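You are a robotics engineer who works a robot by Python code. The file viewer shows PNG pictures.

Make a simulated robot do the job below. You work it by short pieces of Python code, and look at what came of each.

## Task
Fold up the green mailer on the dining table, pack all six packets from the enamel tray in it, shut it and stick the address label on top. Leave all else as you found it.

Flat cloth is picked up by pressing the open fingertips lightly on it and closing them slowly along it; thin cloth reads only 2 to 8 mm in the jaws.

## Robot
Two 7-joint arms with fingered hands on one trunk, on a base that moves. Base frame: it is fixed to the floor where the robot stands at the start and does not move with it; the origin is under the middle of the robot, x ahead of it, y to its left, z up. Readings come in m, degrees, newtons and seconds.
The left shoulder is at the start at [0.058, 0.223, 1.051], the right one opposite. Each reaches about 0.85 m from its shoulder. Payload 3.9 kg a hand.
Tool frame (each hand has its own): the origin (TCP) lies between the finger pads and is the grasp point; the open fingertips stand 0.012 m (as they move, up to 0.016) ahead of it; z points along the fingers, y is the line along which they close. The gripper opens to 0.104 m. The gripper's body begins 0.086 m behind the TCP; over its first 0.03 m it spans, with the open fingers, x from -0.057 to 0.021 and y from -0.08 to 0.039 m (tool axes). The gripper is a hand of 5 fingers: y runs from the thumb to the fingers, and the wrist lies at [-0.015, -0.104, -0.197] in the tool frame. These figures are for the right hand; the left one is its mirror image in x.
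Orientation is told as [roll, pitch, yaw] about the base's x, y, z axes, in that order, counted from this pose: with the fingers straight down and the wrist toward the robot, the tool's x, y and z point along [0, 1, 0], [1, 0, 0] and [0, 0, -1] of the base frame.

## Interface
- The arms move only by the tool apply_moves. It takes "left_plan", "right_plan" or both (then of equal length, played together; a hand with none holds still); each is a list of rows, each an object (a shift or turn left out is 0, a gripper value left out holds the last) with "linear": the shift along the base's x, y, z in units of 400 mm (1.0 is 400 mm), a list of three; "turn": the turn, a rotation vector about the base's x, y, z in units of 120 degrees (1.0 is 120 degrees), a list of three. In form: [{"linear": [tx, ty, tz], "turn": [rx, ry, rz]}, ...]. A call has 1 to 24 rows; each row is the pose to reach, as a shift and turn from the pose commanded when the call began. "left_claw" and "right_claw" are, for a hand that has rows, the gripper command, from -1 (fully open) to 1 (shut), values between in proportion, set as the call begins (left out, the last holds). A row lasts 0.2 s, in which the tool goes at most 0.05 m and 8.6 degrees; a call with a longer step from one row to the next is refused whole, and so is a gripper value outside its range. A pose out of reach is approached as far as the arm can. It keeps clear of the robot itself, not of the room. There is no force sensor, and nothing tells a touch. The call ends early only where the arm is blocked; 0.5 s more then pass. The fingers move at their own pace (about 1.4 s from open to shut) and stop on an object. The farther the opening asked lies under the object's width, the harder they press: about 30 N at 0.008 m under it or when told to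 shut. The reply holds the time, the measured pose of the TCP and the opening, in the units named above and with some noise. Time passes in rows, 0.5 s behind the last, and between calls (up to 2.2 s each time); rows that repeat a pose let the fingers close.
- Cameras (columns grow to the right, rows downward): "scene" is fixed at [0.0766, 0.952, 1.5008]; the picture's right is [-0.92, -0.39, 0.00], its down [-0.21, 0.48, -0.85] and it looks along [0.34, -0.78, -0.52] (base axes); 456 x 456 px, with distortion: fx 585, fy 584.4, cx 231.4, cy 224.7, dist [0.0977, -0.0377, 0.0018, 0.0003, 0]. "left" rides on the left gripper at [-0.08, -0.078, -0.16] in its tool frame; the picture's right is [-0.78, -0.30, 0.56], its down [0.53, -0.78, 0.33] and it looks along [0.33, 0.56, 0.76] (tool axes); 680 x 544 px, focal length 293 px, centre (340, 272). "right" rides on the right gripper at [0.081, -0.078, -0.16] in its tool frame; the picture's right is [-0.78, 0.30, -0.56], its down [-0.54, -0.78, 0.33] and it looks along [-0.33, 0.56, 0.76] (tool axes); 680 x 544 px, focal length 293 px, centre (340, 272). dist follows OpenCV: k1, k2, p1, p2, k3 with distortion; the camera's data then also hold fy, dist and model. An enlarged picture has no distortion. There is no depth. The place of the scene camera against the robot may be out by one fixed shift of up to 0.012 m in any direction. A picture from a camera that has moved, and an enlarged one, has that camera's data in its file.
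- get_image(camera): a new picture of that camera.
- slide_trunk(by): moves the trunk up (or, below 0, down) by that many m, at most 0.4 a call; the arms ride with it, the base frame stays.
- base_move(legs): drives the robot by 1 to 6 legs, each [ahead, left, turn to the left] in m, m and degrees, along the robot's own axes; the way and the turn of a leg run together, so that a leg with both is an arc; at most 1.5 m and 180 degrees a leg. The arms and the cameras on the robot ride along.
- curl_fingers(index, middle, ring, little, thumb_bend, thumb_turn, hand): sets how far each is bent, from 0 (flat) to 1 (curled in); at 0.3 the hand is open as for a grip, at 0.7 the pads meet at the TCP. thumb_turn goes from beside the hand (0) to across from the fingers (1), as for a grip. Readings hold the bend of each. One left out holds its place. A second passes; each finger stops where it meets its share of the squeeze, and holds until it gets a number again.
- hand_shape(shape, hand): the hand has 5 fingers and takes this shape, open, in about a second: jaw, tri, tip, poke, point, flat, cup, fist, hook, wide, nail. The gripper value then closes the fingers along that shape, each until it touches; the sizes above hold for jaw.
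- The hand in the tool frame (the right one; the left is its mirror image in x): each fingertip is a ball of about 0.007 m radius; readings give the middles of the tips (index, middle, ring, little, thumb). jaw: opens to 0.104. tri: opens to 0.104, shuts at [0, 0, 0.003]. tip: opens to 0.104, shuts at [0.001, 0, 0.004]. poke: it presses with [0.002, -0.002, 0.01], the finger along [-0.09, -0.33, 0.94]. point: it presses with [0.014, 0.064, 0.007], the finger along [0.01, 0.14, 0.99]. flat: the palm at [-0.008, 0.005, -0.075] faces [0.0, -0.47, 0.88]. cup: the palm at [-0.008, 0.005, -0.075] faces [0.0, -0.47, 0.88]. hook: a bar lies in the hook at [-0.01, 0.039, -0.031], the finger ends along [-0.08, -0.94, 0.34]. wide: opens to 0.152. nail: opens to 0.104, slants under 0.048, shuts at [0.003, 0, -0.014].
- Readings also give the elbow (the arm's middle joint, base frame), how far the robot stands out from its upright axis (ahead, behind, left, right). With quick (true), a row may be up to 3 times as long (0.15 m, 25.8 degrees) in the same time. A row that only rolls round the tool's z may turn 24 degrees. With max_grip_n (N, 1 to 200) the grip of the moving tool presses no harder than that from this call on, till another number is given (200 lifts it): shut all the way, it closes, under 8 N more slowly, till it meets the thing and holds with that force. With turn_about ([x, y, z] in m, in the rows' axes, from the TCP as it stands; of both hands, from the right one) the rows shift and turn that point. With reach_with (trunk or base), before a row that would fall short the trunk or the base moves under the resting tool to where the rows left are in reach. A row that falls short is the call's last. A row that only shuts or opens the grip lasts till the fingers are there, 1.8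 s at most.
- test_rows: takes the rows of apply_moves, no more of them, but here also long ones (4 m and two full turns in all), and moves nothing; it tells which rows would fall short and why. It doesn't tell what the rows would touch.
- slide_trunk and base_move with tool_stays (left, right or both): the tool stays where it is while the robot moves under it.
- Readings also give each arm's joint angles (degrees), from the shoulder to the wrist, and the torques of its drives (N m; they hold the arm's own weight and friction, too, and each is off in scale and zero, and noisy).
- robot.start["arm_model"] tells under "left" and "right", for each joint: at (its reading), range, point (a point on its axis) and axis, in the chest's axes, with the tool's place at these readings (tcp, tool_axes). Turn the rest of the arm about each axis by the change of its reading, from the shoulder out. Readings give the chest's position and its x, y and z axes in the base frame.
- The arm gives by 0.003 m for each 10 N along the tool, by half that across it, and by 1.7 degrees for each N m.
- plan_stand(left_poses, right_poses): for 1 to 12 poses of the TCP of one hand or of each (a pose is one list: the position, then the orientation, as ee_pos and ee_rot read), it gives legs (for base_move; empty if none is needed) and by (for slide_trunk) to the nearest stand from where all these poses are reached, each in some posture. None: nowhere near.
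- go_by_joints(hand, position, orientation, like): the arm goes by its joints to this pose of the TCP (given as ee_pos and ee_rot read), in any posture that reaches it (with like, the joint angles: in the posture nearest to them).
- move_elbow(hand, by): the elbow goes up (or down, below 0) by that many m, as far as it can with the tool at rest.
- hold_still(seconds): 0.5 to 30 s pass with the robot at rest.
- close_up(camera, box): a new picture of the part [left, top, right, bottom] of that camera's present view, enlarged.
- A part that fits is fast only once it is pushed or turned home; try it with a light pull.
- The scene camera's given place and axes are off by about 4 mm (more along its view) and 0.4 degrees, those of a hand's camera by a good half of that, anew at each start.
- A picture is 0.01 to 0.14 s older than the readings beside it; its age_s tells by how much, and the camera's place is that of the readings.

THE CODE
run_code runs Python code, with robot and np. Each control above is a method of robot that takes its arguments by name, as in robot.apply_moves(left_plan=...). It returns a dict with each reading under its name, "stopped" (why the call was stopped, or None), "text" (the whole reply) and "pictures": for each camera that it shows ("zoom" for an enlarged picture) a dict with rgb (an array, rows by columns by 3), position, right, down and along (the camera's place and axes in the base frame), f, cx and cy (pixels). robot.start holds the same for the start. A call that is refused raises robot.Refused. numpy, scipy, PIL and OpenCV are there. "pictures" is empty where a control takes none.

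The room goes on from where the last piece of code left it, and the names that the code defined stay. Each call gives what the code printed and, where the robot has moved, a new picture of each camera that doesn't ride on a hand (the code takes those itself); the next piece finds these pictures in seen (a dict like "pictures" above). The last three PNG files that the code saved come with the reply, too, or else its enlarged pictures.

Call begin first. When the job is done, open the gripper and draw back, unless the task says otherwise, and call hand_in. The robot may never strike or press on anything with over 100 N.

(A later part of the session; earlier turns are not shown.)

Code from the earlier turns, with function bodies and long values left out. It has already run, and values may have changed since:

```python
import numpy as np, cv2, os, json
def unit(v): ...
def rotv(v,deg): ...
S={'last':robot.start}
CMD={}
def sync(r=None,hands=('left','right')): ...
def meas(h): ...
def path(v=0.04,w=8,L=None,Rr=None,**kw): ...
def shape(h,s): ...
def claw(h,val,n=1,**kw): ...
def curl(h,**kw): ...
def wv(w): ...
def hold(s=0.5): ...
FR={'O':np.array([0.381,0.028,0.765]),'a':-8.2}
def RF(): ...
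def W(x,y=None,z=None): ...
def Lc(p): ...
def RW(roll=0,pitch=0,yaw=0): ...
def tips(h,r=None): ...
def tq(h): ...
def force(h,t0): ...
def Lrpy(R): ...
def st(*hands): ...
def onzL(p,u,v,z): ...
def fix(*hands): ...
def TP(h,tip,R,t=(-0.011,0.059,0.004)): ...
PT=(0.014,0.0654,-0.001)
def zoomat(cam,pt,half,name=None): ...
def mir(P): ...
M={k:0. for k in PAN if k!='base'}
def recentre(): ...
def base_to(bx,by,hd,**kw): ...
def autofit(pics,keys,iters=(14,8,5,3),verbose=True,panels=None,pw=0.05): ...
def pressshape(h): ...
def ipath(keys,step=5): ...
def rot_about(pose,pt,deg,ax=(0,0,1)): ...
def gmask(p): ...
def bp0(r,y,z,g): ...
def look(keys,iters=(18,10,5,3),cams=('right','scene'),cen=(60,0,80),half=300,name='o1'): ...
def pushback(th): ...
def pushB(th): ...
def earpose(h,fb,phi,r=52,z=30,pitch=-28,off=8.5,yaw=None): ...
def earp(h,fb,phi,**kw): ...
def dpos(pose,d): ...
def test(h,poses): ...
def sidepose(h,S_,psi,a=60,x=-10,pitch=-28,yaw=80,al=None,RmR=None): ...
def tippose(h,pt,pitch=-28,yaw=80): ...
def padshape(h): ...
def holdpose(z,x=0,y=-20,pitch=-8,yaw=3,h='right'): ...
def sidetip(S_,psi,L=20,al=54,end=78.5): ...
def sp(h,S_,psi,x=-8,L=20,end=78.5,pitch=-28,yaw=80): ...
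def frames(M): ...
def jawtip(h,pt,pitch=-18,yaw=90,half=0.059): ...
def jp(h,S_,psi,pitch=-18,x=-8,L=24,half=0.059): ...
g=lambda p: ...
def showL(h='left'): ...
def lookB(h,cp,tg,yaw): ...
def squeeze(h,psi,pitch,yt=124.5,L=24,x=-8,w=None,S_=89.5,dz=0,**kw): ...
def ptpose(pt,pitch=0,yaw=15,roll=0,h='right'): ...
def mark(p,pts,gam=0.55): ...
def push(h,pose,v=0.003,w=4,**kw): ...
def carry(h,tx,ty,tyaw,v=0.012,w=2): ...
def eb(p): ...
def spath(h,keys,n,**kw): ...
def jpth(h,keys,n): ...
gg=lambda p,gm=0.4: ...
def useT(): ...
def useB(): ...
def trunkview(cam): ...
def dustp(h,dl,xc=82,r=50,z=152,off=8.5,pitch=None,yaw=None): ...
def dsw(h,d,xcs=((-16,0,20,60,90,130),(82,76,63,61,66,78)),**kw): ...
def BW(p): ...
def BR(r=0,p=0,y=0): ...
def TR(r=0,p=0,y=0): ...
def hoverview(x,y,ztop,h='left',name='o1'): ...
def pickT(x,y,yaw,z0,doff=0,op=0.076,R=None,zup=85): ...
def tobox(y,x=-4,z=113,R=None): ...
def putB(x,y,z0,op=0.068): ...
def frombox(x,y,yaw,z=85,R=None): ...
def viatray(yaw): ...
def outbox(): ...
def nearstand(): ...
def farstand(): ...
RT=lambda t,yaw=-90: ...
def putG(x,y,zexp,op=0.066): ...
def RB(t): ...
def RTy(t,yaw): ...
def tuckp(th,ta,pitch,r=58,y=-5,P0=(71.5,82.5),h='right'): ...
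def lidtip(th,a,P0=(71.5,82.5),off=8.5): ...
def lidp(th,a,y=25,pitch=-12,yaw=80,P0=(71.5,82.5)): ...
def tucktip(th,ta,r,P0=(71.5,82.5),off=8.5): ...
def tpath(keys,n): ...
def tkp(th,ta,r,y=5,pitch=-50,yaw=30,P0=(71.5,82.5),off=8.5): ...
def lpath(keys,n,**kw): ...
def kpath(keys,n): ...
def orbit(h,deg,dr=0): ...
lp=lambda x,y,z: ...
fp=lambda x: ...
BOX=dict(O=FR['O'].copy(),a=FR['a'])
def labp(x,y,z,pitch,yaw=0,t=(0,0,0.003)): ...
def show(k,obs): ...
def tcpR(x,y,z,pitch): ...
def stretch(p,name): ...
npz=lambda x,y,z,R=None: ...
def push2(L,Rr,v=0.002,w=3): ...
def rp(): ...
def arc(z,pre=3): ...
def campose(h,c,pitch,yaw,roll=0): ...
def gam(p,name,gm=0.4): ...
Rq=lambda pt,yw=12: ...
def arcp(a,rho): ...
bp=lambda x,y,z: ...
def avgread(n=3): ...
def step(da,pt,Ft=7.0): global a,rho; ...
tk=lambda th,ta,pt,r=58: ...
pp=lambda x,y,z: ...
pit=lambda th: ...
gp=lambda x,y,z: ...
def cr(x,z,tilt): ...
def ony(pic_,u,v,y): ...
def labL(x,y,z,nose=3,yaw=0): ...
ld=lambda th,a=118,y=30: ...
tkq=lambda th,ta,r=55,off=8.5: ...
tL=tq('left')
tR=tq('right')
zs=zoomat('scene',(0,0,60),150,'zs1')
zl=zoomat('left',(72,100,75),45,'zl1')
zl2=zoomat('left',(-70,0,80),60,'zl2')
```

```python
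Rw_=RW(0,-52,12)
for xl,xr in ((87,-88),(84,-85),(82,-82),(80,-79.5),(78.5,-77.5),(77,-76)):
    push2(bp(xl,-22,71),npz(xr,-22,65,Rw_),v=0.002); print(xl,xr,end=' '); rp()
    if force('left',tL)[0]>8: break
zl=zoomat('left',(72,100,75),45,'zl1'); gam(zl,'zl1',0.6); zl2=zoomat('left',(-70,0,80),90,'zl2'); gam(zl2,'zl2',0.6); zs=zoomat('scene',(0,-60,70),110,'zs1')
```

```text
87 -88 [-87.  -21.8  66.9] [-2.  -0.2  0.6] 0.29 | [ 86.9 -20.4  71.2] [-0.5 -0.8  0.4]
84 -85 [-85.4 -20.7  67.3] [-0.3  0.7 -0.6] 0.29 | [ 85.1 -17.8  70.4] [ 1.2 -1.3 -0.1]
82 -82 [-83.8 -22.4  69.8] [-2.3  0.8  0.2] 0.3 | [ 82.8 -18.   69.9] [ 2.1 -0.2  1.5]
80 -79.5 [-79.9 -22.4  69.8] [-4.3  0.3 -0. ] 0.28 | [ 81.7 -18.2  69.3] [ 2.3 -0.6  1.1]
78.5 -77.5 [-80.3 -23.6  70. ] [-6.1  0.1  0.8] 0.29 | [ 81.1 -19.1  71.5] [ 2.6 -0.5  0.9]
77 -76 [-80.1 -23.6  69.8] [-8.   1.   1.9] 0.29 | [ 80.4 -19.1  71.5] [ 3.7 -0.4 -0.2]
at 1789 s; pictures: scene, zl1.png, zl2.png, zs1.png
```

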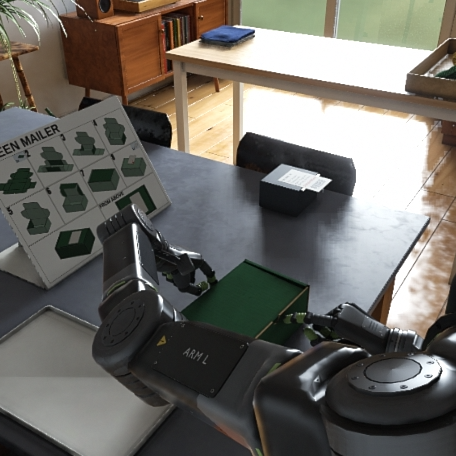

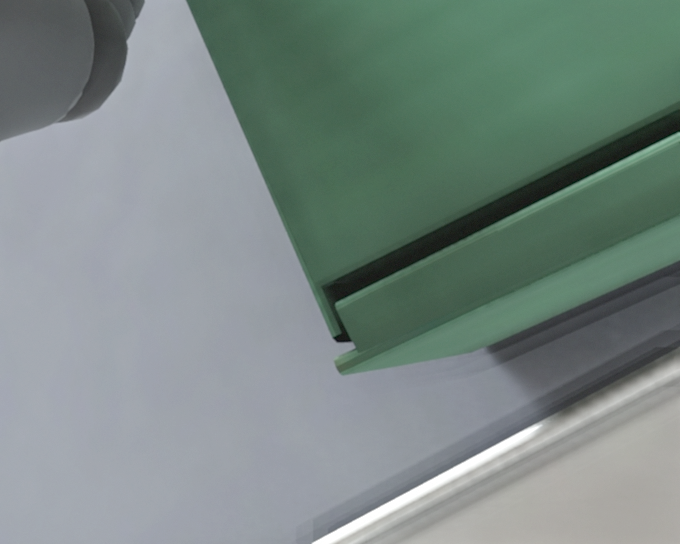

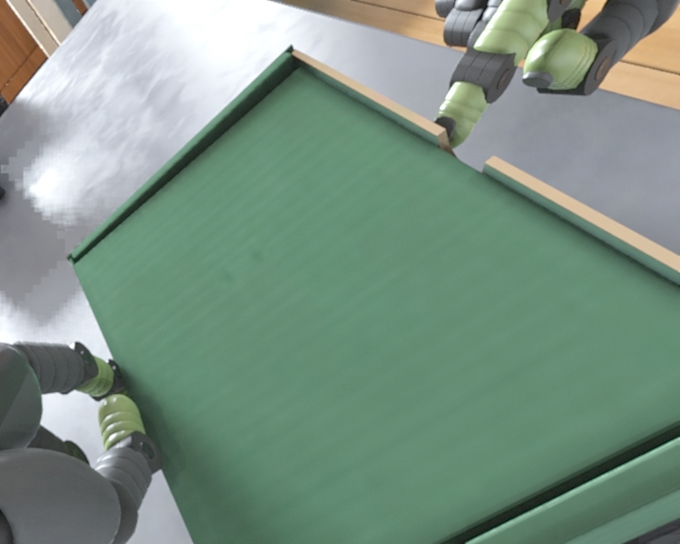

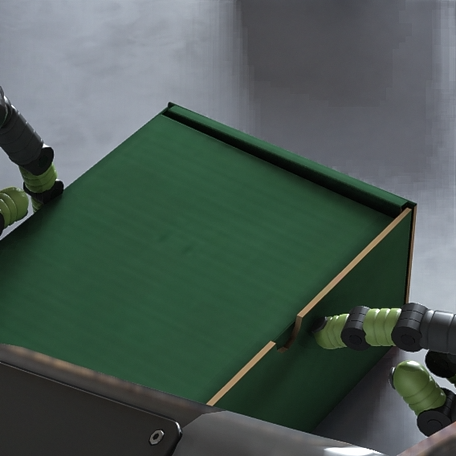

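```python
push2(bp(82,-22,71),npz(-82,-22,66,Rw_),v=0.0015); push2(bp(92,-22,75),npz(-95,-22,70,Rw_),v=0.004)
path(L=[bp(95,0,130),(W(40,190,190),RW(0,-12,-80))],Rr=[npz(-115,-22,110,Rw_),(W(-140,-110,180),RW(0,-35,18))],v=0.02); hold(2)
M.update(lid=90.,tuck=88.,F=90.,B=90.); look(['x','y','yaw'],cams=('right','left','scene'),cen=(0,0,60),half=150); print({k:round(float(M[k]),1) for k in ('x','y','yaw')})
zs=zoomat('scene',(0,0,60),150,'zs1'); zr=zoomat('right',(0,0,60),130,'zr1')
```

```text
{'x': 0.3, 'y': -2.2, 'yaw': 0.1} n 1083 med 1.2
{'x': 0.3, 'y': -2.2, 'yaw': 0.1}
at 1797 s; pictures: scene, o1.png, zs1.png, zr1.png
```

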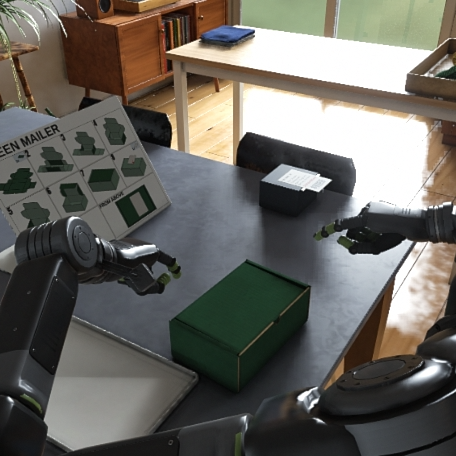

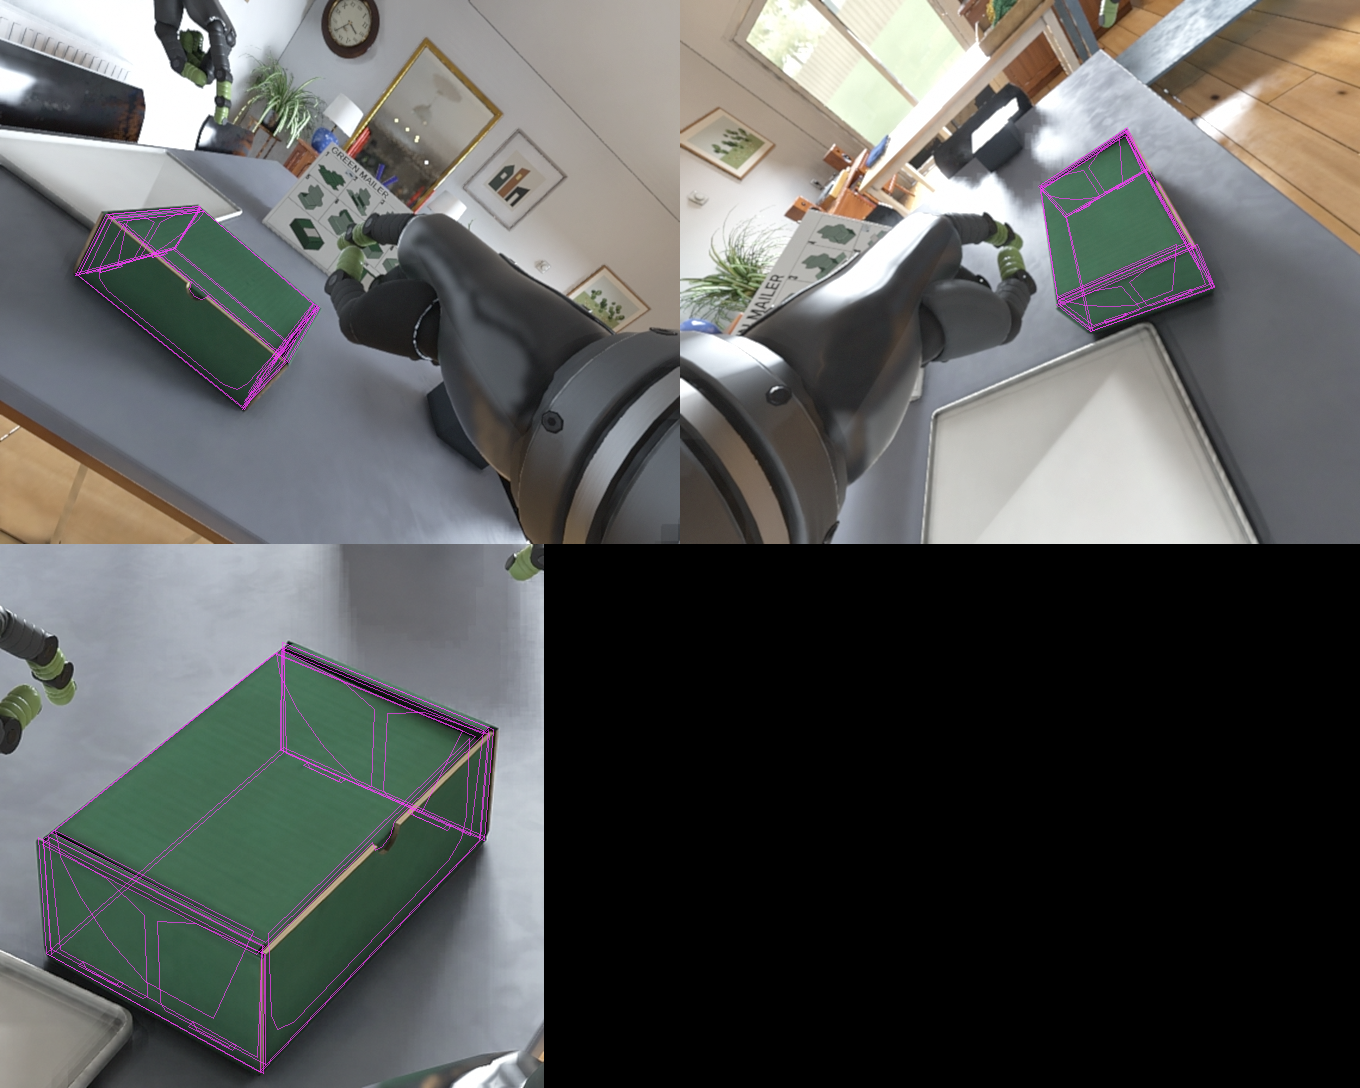

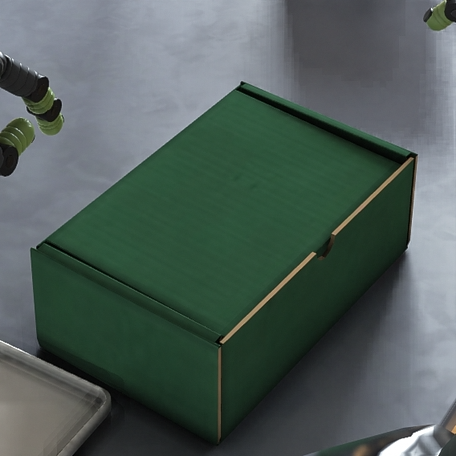

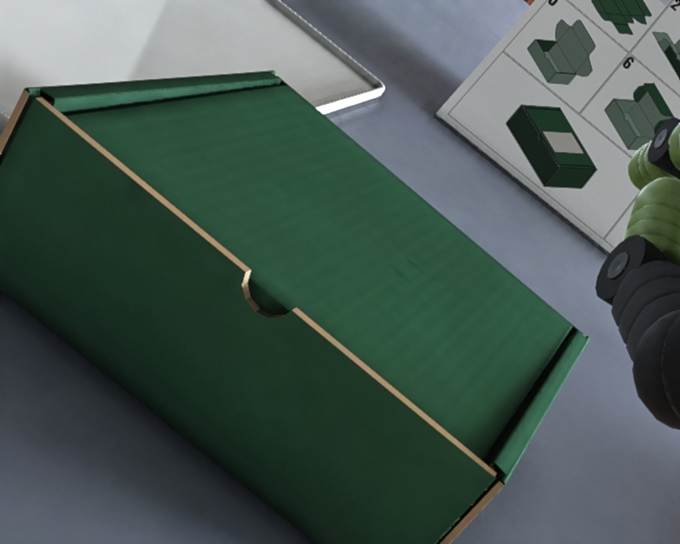

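```python
recentre(); BOX['O']=FR['O'].copy(); BOX['a']=FR['a']
path(L=[(W(-40,110,220),RW(0,-15,-85))],Rr=[(W(-150,-150,210),RW(0,-42,-10))],v=0.02); st()
useT(); base_to(-490,-130,0); sync(); st(); shape('right','tri'); claw('right',wv(0.03),n=3)
test('right',[labp(-10,-336,120,-55),labp(10,-336,78,-62),labp(55,-336,78,-62)]); test('left',[(W(75,-150,110),RW(0,-40,-70))])
```

```text
frame in table coords [-21.9 168.4   0. ] -4.730069735177976
L tcp [-40.1 107.7 219.5] rpy [ -0.  -14.7 -85.2] err [-0.1 -2.3 -0.5] w 0.096 bend [0.29, 1.0, 1.0, 1.0, 0.99, 0.87] q [ 56  44 -51 107  80 -57 -13]
R tcp [-151.6 -150.2  210.6] rpy [ -0.4 -41.8  -9.9] err [-1.6 -0.2  0.6] w 0.0962 bend [0.29, 1.0, 1.0, 1.0, 0.98, 0.88] q [  1  18  -4 131  16 -49   6]
base [-0.117, -0.0285, -9.1] None chest [-506.4 -123.5  432.1]
L tcp [ -1.6 -43.9 220.2] rpy [  0.1 -14.9 -63.2] err [0. 0. 0.] w 0.096 bend [0.29, 1.0, 1.0, 1.0, 0.99, 0.87] q [ 56  44 -51 107  80 -57 -13]
R tcp [  -8.6 -323.4  211.5] rpy [ -0.4 -41.7  12.1] err [0. 0. 0.] w 0.0962 bend [0.29, 1.0, 1.0, 1.0, 0.98, 0.88] q [  1  18  -4 131  16 -49   6]
every row is in reach
every row is in reach
at 1806 s; pictures: scene
```

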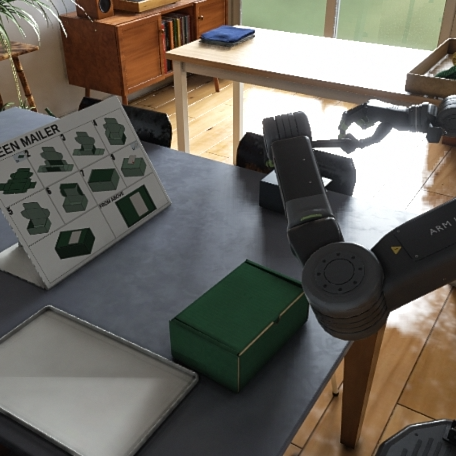

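```python
path(L=[(W(40,-110,170),RW(0,-28,-68)),(W(75,-150,110),RW(0,-40,-70))],Rr=[labp(-15,-336,130,-52),labp(-5,-336,84,-61)],v=0.02); fix('right'); st(); print(tips('right'))
zl=zoomat('left',(70,-337,76),90,'zl1'); zr=zoomat('right',(60,-337,76),70,'zr1')
```

```text
L tcp [  73.9 -149.6  108.6] rpy [  0.3 -39.7 -70.3] err [-1.1  0.4 -1.4] w 0.096 bend [0.29, 1.0, 1.0, 1.0, 0.99, 0.87] q [ 40  19 -41  70 104 -43 -72]
R tcp [  -6.3 -335.8   87.2] rpy [  0.4 -61.   -0.5] err [1.3 0.2 1.7] w 0.0283 bend [0.58, 0.58, 0.95, 0.96, 0.59, 1.0] q [-13   0   0 105  -7   8   7]
[[   7.5 -326.3  104.4]
 [   7.5 -344.3  104.1]
 [ -57.6 -360.7  107.6]
 [ -65.1 -372.6  108.9]
 [ -14.9 -335.8   65.8]]
at 1809 s; pictures: scene, zl1.png, zr1.png
```

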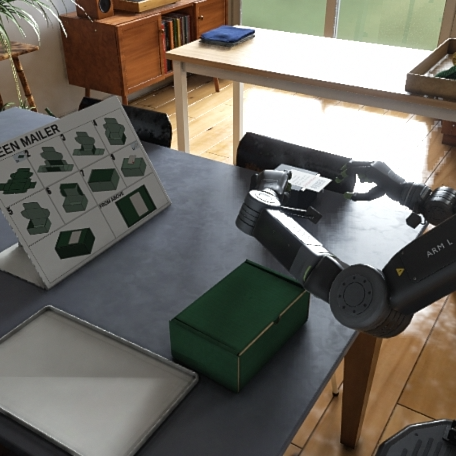

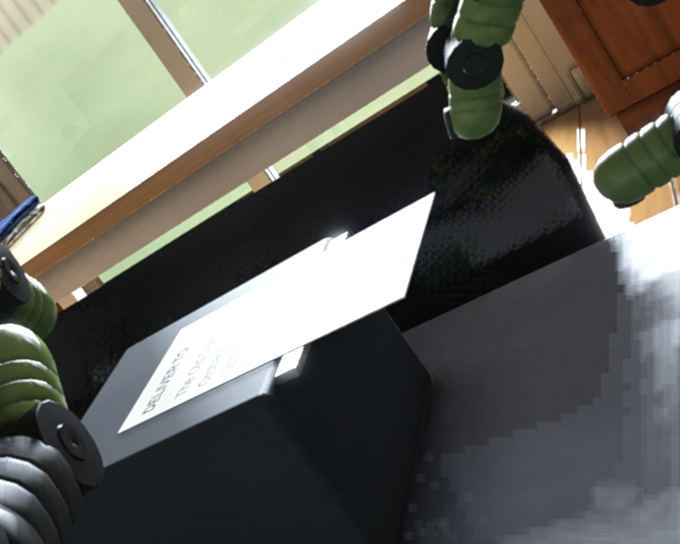

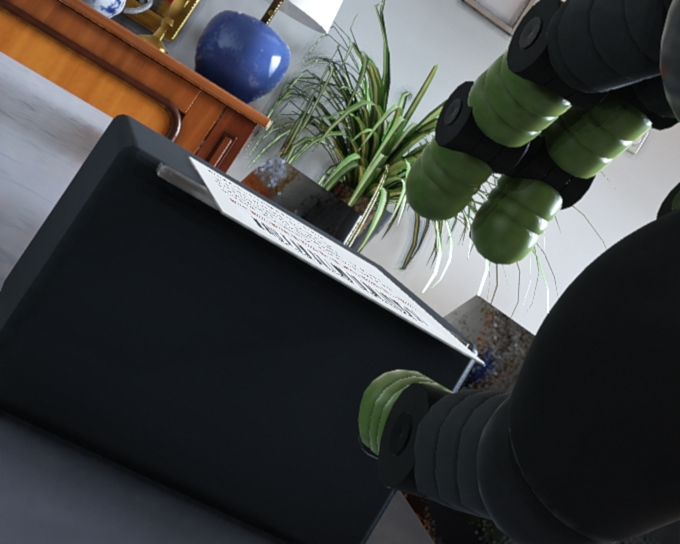

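```python
p,R=meas('right')
show('nearL',[(zr,221,211),(zl,405,297)]); show('nearR',[(zr,485,363),(zl,435,192)]); show('farL',[(zr,189,157),(zl,117,433)]); show('idx',[(zr,435,191),(zl,476,115)]); print(tips('right')[0])
path(Rr=[labp(20,-336,78,-62)],v=0.008); fix('right'); claw('right',wv(0.022),n=3)
path(Rr=[labp(48,-336,78,-62)],v=0.006); print(tips('right')[[0,1,4]])
zl=zoomat('left',(50,-337,76),45,'zl1'); zr=zoomat('right',(50,-337,76),45,'zr1')
```

```text
nearL [  42.9 -298.8   74.2] tool [37.1 12.4 49.3] [array([-6.8,  5.1]), array([-3.1, -5.8])]
nearR [  41.3 -375.7   74.4] tool [-39.8  12.   47.9] [array([-6.6,  5.7]), array([-2.5, -5.9])]
farL [ 156.4 -301.3   74.6] tool [ 34.8  67.7 148.4] [array([-3.9,  2.9]), array([-2. , -3.9])]
idx [   7.7 -327.5  102.8] tool [ 8.4 20.4  4.7] [array([-7.4,  6.3]), array([-2.5, -6.8])]
[   7.5 -326.3  104.4]
[[  58.4 -328.1   91. ]
 [  58.7 -345.4   91.2]
 [  40.4 -337.3   59.3]]
at 1813 s; pictures: scene, zl1.png, zr1.png
```

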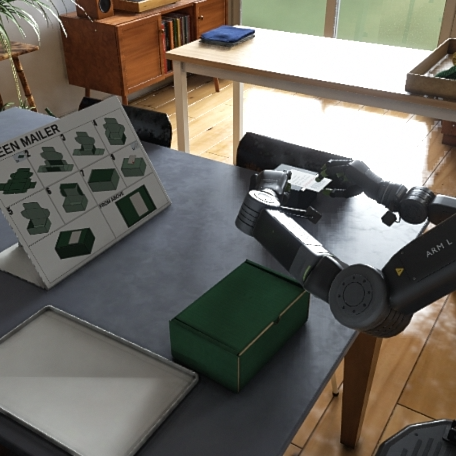

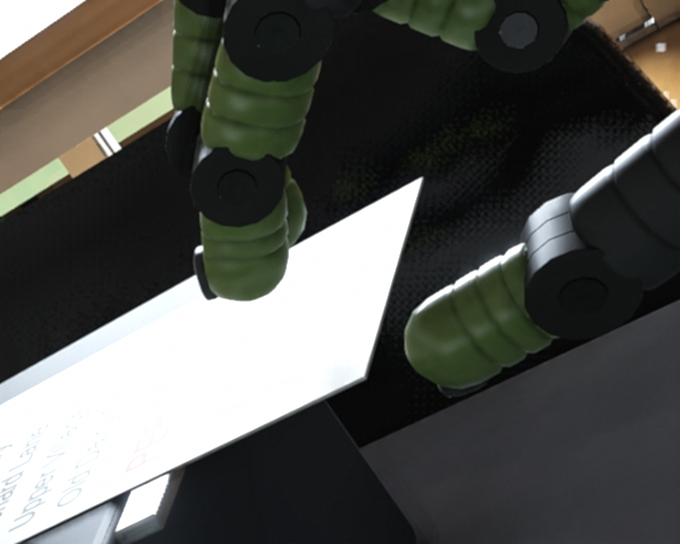

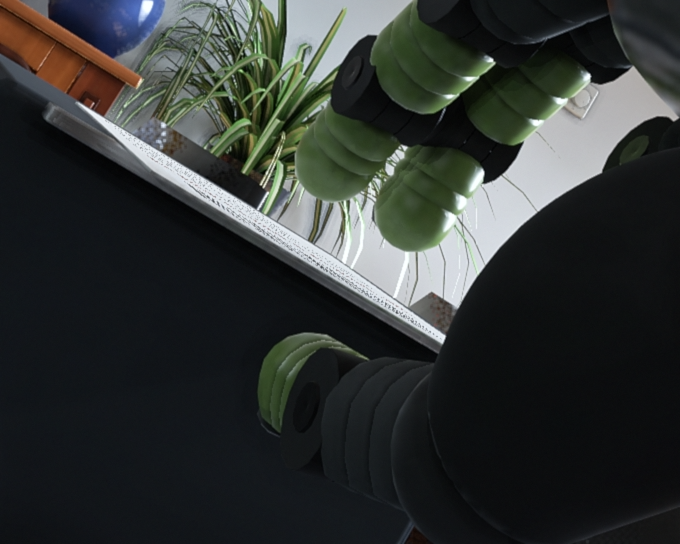

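```python
path(Rr=[labp(54,-336,78.5,-62)],v=0.003); claw('right',wv(0.012),n=3,max_grip_n=5); claw('right',1,n=8,max_grip_n=5); print(tips('right')[[0,1,4]])
for q_ in [(52,-336,84),(46,-336,100),(38,-336,120),(30,-336,146)]:
    push('right',labp(*q_,-62),v=0.004)
st('right'); zl=zoomat('left',(70,-337,120),90,'zl1'); zr=zoomat('right',(75,-337,120),80,'zr1')
```

```text
[[  60.3 -326.6   80.5]
 [  58.9 -344.    81.9]
 [  52.9 -335.1   68.8]]
R tcp [  28.  -336.7  145.6] rpy [  0.  -62.2   0.2] err [ 0.6 -0.7 -1.8] w 0.0 bend [0.7, 0.7, 1.0, 1.0, 0.71, 1.0] q [ -6   1  -1 110  -6  -3   7]
at 1823 s; pictures: scene, zl1.png, zr1.png
```

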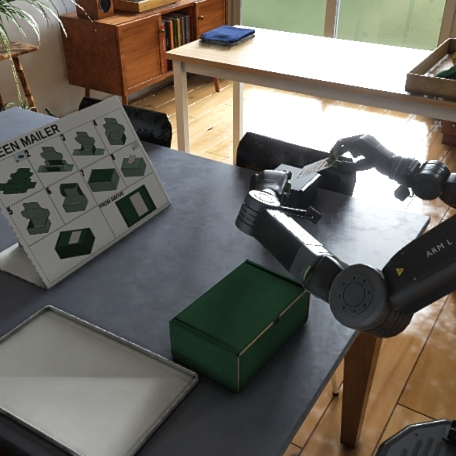

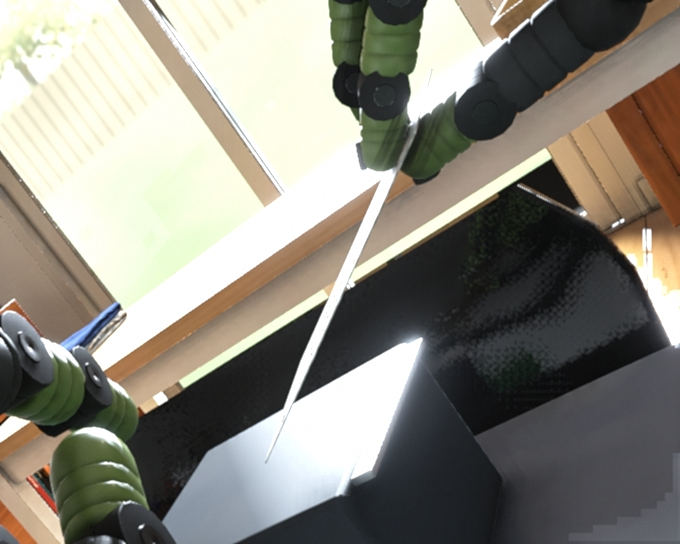

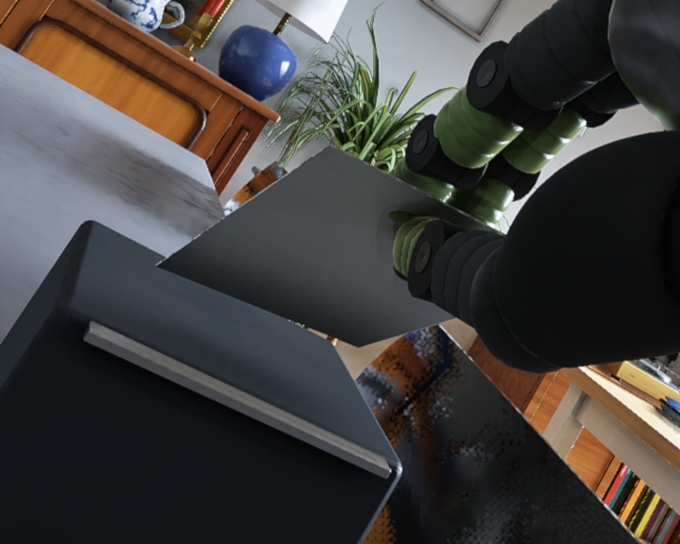

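```python
path(L=[(W(10,-100,200),RW(0,-15,-75))],Rr=[labp(15,-336,200,-58)],v=0.012)
useB(); base_to(-525,125,-10); sync(); st()
path(L=[(W(10,190,170),RW(0,-20,-80))],v=0.025)
path(Rr=[labp(-50,-100,195,-60),labp(-42,-17,175,-62)],v=0.012); fix('right','left'); st()
zl=zoomat('left',(0,-19,120),120,'zl1'); zr=zoomat('right',(20,-10,120),120,'zr1'); zs=zoomat('scene',(0,0,100),150,'zs1')
```

```text
base [-0.1009, 0.4286, -23.5] None chest [-541.9  121.7  434.2]
L tcp [-27.9  59.8 200.3] rpy [  0.  -14.9 -84.3] err [0. 0. 0.] w 0.096 bend [0.29, 1.0, 1.0, 1.0, 0.99, 0.87] q [ 59  34 -55  95  86 -59 -28]
R tcp [ -63.9 -171.4  199.5] rpy [  0.5 -58.5  -9.7] err [0. 0. 0.] w 0.0 bend [0.7, 0.7, 1.0, 1.0, 0.7, 1.0] q [ -6   3  -2 122  -5 -19   8]
L tcp [  9.6 190.8 170.1] rpy [  0.  -20.2 -79.7] err [-0.4  0.8  0.1] w 0.096 bend [0.29, 1.0, 1.0, 1.0, 0.99, 0.87] q [ 47  47 -43  90 102 -58 -50]
R tcp [-45.2 -16.9 177.1] rpy [ -0.7 -62.1   0.7] err [-0.6  0.1  0.7] w 0.0 bend [0.7, 0.71, 1.0, 1.0, 0.71, 1.0] q [  5  15 -38 112 -68 -31  75]
at 1838 s; pictures: scene, zl1.png, zr1.png, zs1.png
```

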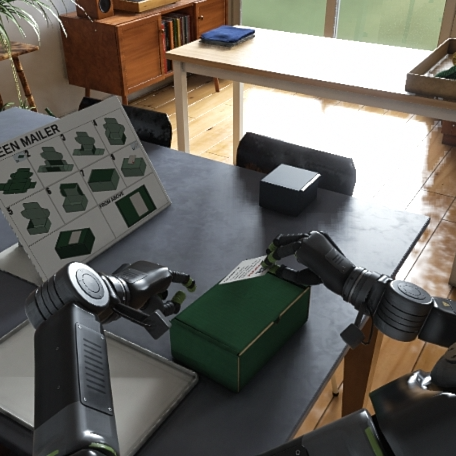

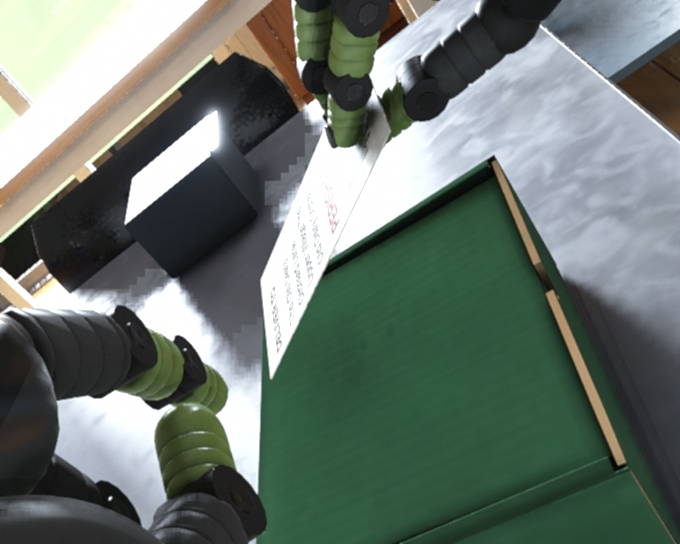

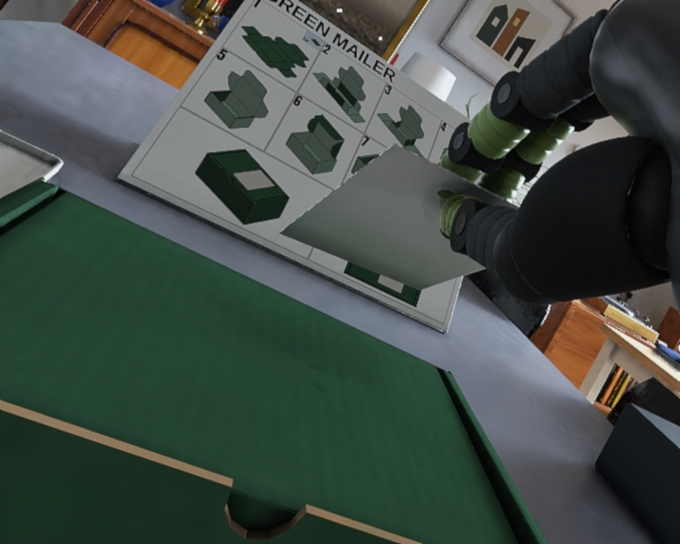

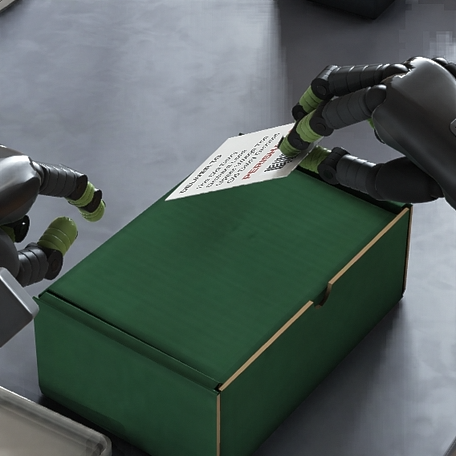

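```python
p,R=meas('right')
b1=show('farL',[(zr,281,233),(zl,271,379)]); show('farL s',[(zr,281,233),(zl,271,379),(zs,165,200)])
b2=show('farR',[(zr,415,291),(zl,261,280)]); show('farR s',[(zr,415,291),(zl,261,280),(zs,227,138)])
b3=show('nearL',[(zr,396,144),(zl,390,133)]); show('nearL s',[(zr,396,144),(zs,287,176)])
show('notchL',[(zr,232,482),(zl,551,291)]); show('notchR',[(zr,306,508),(zl,538,263)]); show('notchL s',[(zr,232,482),(zl,551,291),(zs,311,301)])
show('backR wall',[(zr,451,373),(zs,242,133)]); show('backL lid',[(zr,64,192),(zs,48,290)]); show('frontL',[(zl,621,464),(zs,221,389)]); show('frontR',[(zl,493,162),(zs,406,207)]);
```

```text
farL [ 42.6  18.  115.7] tool [ 35.1 -13.  106.3] [array([-4.2,  2.6]), array([-2.9, -3.8])]
farL s [ 41.   17.8 116. ] tool [ 34.8 -13.4 104.8] [array([-3.3,  3.2]), array([-0.4, -6.3]), array([-2.9,  0.1])]
farR [ 44.5 -56.4 121.1] tool [-39.4  -7.8 105.6] [array([-1.3,  1. ]), array([-0.9, -1.4])]
farR s [ 43.9 -57.  121.4] tool [-40.   -7.8 104.9] [array([0.3, 1.5]), array([-0.2, -3.1]), array([-2.2,  1.1])]
nearL [-53.5  19.7 178.6] tool [36.6 -2.3 -8. ] [array([-6.7,  4.5]), array([-3.1, -6.9])]
nearL s [-57.4  20.4 180.3] tool [ 37.2  -2.6 -12.3] [array([-2.8,  0.6]), array([ 0.8, -1.2])]
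notchL [-70.4  11.5  80.6] tool [ 28.9 -96.9  22.9] [array([-6. ,  4.8]), array([-3.1, -2.7])]
notchR [-70.1 -11.4  80.1] tool [  6.1 -97.3  23.4] [array([-5.4,  4.8]), array([-2.8, -2.8])]
notchL s [-70.8  11.   81. ] tool [ 28.5 -96.8  22.3] [array([-3.8,  5.3]), array([-2.5, -4.5]), array([-1.6,  1. ])]
backR wall [  68.3 -113.4   85.2] tool [-96.2 -28.7 143.4] [array([-0.2,  0. ]), array([ 0.1, -0.1])]
backL lid [ 67.8 103.3  84.7] tool [120.5 -28.1 143. ] [array([ 0.3, -0.1]), array([-0. ,  0.2])]
frontL [-68.8 105.8  75.9] tool [123.3 -99.8  26.4] [array([-3.5, -5.5]), array([-1.3,  3.3])]
frontR [ -69.5 -114.5   77.4] tool [ -97.  -100.    25.3] [array([-1.5, -0.7]), array([0.3, 1.2])]
at 1838 s; pictures: none, as the robot has not moved
```

```python
oR=(b1+b2)/2; vR=unit(b1-b2); uR=unit(b1-b3); uR=unit(uR-vR*(uR@vR)); RlabR=np.stack([uR,vR,np.cross(uR,vR)],1)
def labR(x,y,z,nose,yaw=0):
    Rw=RF()@rotv([0,0,1],yaw)@rotv([0,1,0],nose); R=Rw@RlabR.T; return W(x,y,z)-R@oR,R
q_=labR(58,-19,89,32); print(Lc(q_[0]),Lrpy(q_[1]))
path(Rr=[q_],L=[(W(-10,165,130),RW(0,-22,-80))],v=0.008); fix('right'); st('right')
zl=zoomat('left',(5,-19,95),85,'zl1'); zr=zoomat('right',(40,-19,95),80,'zr1'); zs=zoomat('scene',(5,-19,90),100,'zs1')
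```

```text
[-32.  -18.7 145.9] [  8.5 -63.   -8.9]
R tcp [-32.5 -18.2 146.1] rpy [  8.3 -63.1  -8.6] err [-0.5  0.5  0.2] w 0.0 bend [0.7, 0.71, 1.0, 1.0, 0.7, 1.0] q [  4  12 -36 104 -84 -29  93]
at 1841 s; pictures: scene, zl1.png, zr1.png, zs1.png
```

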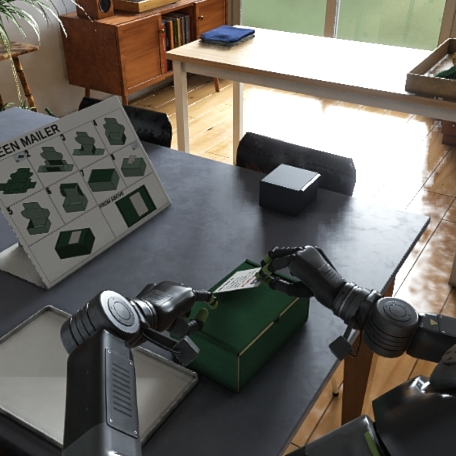

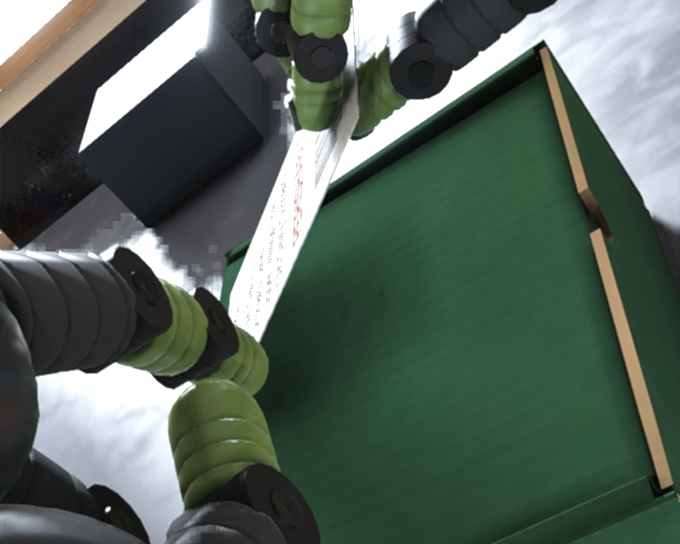

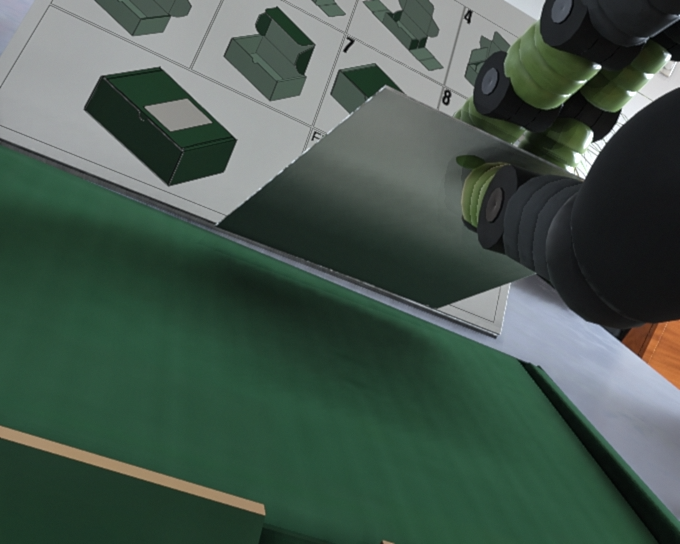

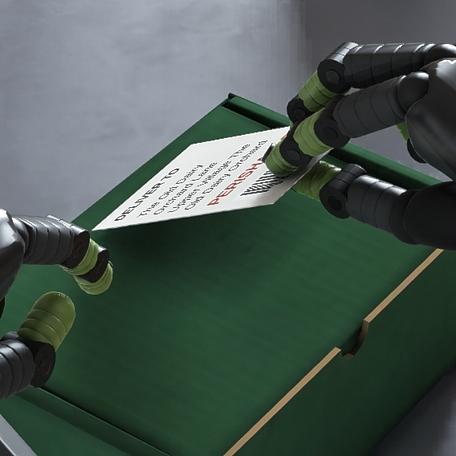

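```python
p,R=meas('right')
show('farL',[(zr,216,225),(zs,92,230)]); show('farR',[(zr,436,309),(zs,191,144)]); show('nearL',[(zr,386,86),(zs,273,204)]); show('backR wall',[(zr,540,367),(zs,230,94)]); show('notchL',[(zr,264,512),(zs,339,350)]); show('notchL l',[(zr,264,512),(zl,601,229)]); show('backR l',[(zr,540,367),(zl,226,254)]); show('farR l',[(zr,436,309),(zl,231,296)])
print(onzL(zs,215,112,82),onzL(zs,96,227,82))
```

```text
farL [53.2 17.  90.4] tool [ 33.2 -13.7 102. ] [array([ 0.9, -0.4]), array([-0.2,  0.6])]
farR [ 54.3 -58.9  92.3] tool [-42.5  -6.4 101.2] [array([ 0.8, -0.2]), array([-0.3,  0.4])]
nearL [-43.6  19.3 150.1] tool [ 37.4  -3.9 -11.2] [array([-1.1,  0.3]), array([ 0.3, -0.4])]
backR wall [  70.2 -113.8   83.7] tool [-97.4  -3.2 118.7] [array([-0.6,  0.1]), array([ 0.3, -0.4])]
notchL [-73.1  11.6  82.3] tool [ 24.7 -77.1  -7.4] [array([-0.5,  0.3]), array([ 0.1, -0.2])]
notchL l [-70.8  10.9  80.4] tool [ 23.9 -77.7  -4.5] [array([-3.8,  3.6]), array([-1.9, -1.9])]
backR l [  75.2 -116.7   81.4] tool [-100.4   -2.8  124.2] [array([-2.6,  2.5]), array([-1.7, -2.7])]
farR l [ 58.9 -60.5  90.1] tool [-44.   -6.2 106.3] [array([-2.4,  2.2]), array([-1.6, -2.4])]
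[ 68.7 -98.8  82. ] [60.   5.5 82. ]
at 1841 s; pictures: none, as the robot has not moved
```

```python
Rl_=q_[1]; Fx,Fz=60.0,80.8; tR=tq('right')
ws=[(W(Fx-106.5*np.cos(np.radians(a_)),-17.7,Fz+106.5*np.sin(np.radians(a_))),Rl_) for a_ in (32.3,28,24,20,16,13,11)]
path(Rr=ws,v=0.003); st('right'); print(tips('right')[[0,1,4]],force('right',tR))
Rp=RW(0,-22,-80)
path(L=[pp(-72,45,125),pp(-72,14,106)],v=0.01); fix('left'); print(tips('left')[[0,4]])
zl=zoomat('left',(-20,-19,90),70,'zl1'); zr=zoomat('right',(-30,-10,92),50,'zr1'); zs=zoomat('scene',(-5,-19,90),100,'zs1')
```

```text
R tcp [-46.6 -17.5 101.1] rpy [  8.4 -63.2  -8.7] err [-2.1  0.2 -0. ] w 0.0 bend [0.7, 0.71, 1.0, 1.0, 0.7, 1.0] q [  3  14 -40  98 -97 -33 109]
[[-41.2  -8.3 103.1]
 [-41.6 -26.1 104.1]
 [-46.5 -16.3  93.6]] [ 2.7  1.5 -0.2]
[[-73.3  15.5 103.5]
 [-85.   51.7 114.9]]
at 1849 s; pictures: scene, zl1.png, zr1.png, zs1.png
```

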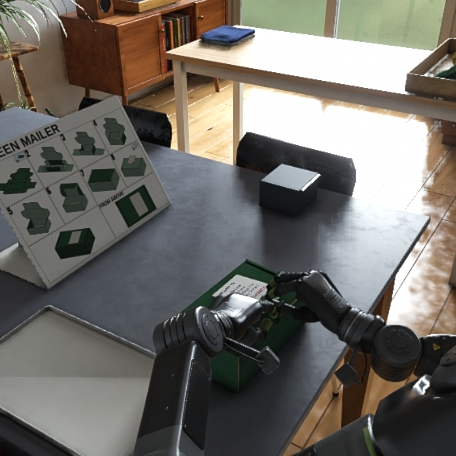

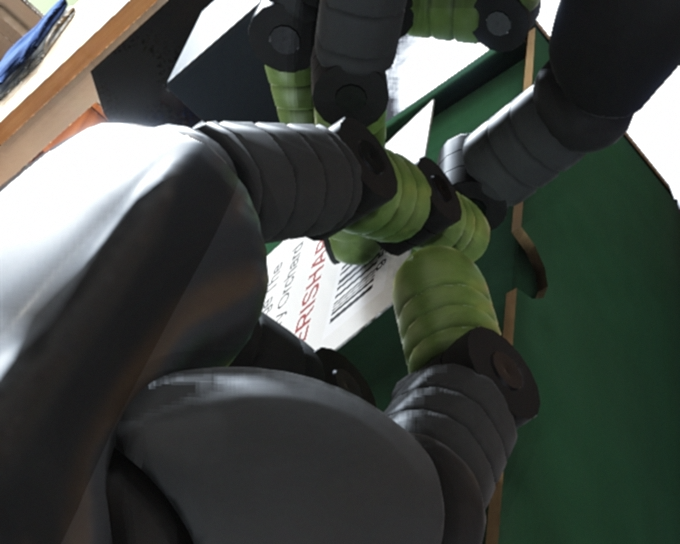

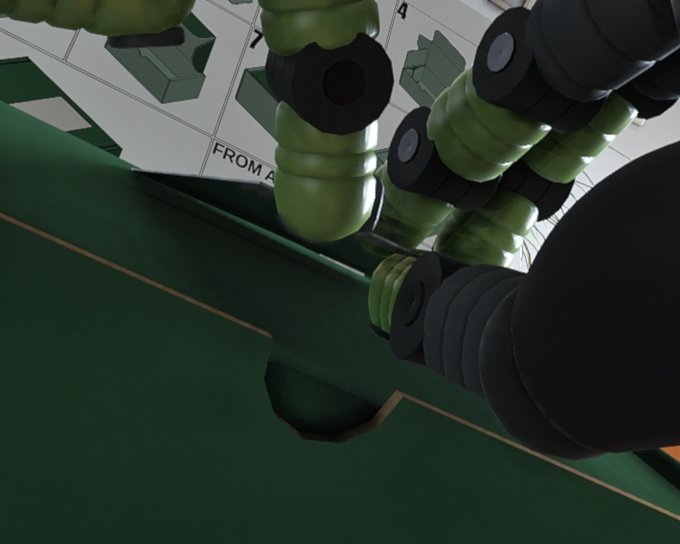

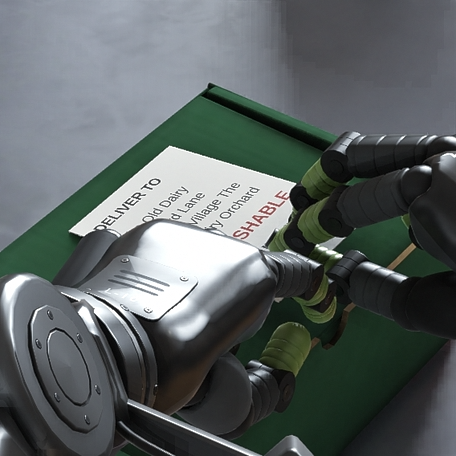

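```python
print(onzL(zs,69,231,83.5),onzL(zs,168,146,84.5),'backR',onzL(zs,209,84,84),'lid edge',onzL(zs,197,100,83),onzL(zs,20,239,83))
curl('right',index=0.62,middle=0.62,thumb_bend=0.69); curl('right',index=0.5,middle=0.5); hold(0.5); print(tips('right')[[0,1,4]],S['last']['right_fingertips'][4],S['last']['right_bend'])
zl=zoomat('left',(-45,-19,90),45,'zl1'); zr=zoomat('right',(-40,-10,92),45,'zr1'); zs=zoomat('scene',(-5,-19,90),100,'zs1')
```

```text
[55.1 16.7 83.5] [ 56.1 -59.6  84.5] backR [  70.2 -112.9   84. ] lid edge [ 67.9 -99.7  83. ] [69.4 33.4 83. ]
[[-33.6 -13.  116.4]
 [-34.6 -30.3 117.8]
 [-48.4 -17.4  91.2]] [-0.0004, -0.0095, 0.0028] [0.61, 0.59, 1.0, 1.0, 0.69, 1.0]
at 1852 s; pictures: scene, zl1.png, zr1.png, zs1.png
```

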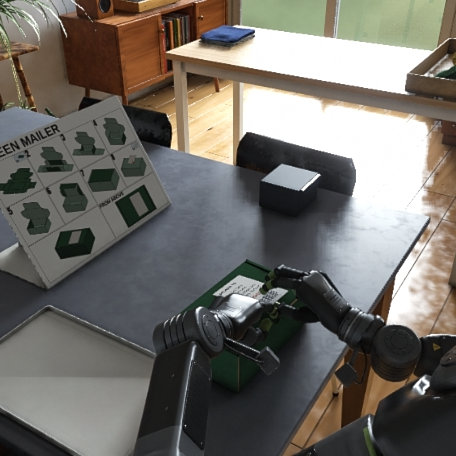

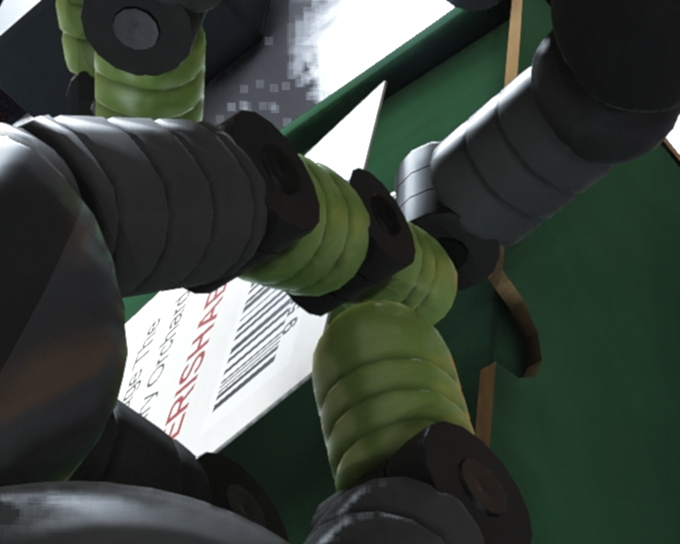

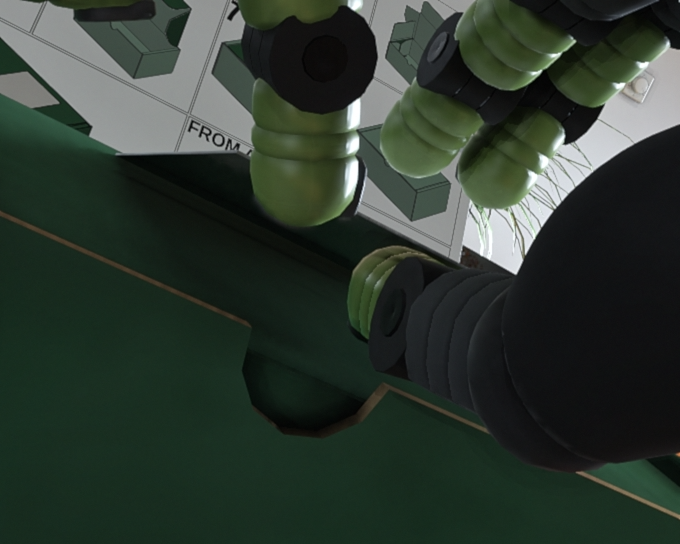

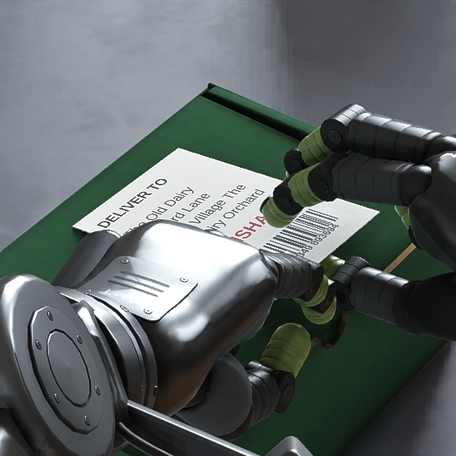

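```python
hold(1); TH=np.array(S['last']['right_fingertips'][4]); print(TH,S['last']['right_bend'])
p0,R0_=CMD['right']; b0=Lc(p0+R0_@TH); print(b0,tips('right')[4])
def thp(dx,dz,rot,dy=0):
    R=RF()@rotv([0,1,0],rot)@RF().T@R0_; return W(b0+np.array([dx,dy,dz]))-R@TH,R
path(Rr=[thp(0,-0.5,8),thp(0,-2,16),thp(0,-3.5,25)],v=0.003,w=2); print(tips('right')[[0,1,4]],force('right',tR)); st('right')
zl=zoomat('left',(-50,-19,88),45,'zl1'); zr=zoomat('right',(-50,-10,88),40,'zr1'); zs=zoomat('scene',(-5,-19,90),100,'zs1')
```

```text
[-0.0004 -0.0095  0.0028] [0.57, 0.53, 1.0, 1.0, 0.69, 1.0]
[-46.3 -17.4  91.4] [-48.4 -17.4  91.2]
[[-13.2 -15.1 113.5]
 [-14.4 -31.7 112.8]
 [-48.1 -17.7  88.7]] [-4.8 -1.   0.9]
R tcp [-42.1 -18.4  96.1] rpy [  3.7 -38.2  -5. ] err [-1.5 -0.7  0.1] w 0.0276 bend [0.5, 0.5, 1.0, 1.0, 0.68, 1.0] q [ 11  16 -41 110 -33 -48  55]
at 1856 s; pictures: scene, zl1.png, zr1.png, zs1.png
```

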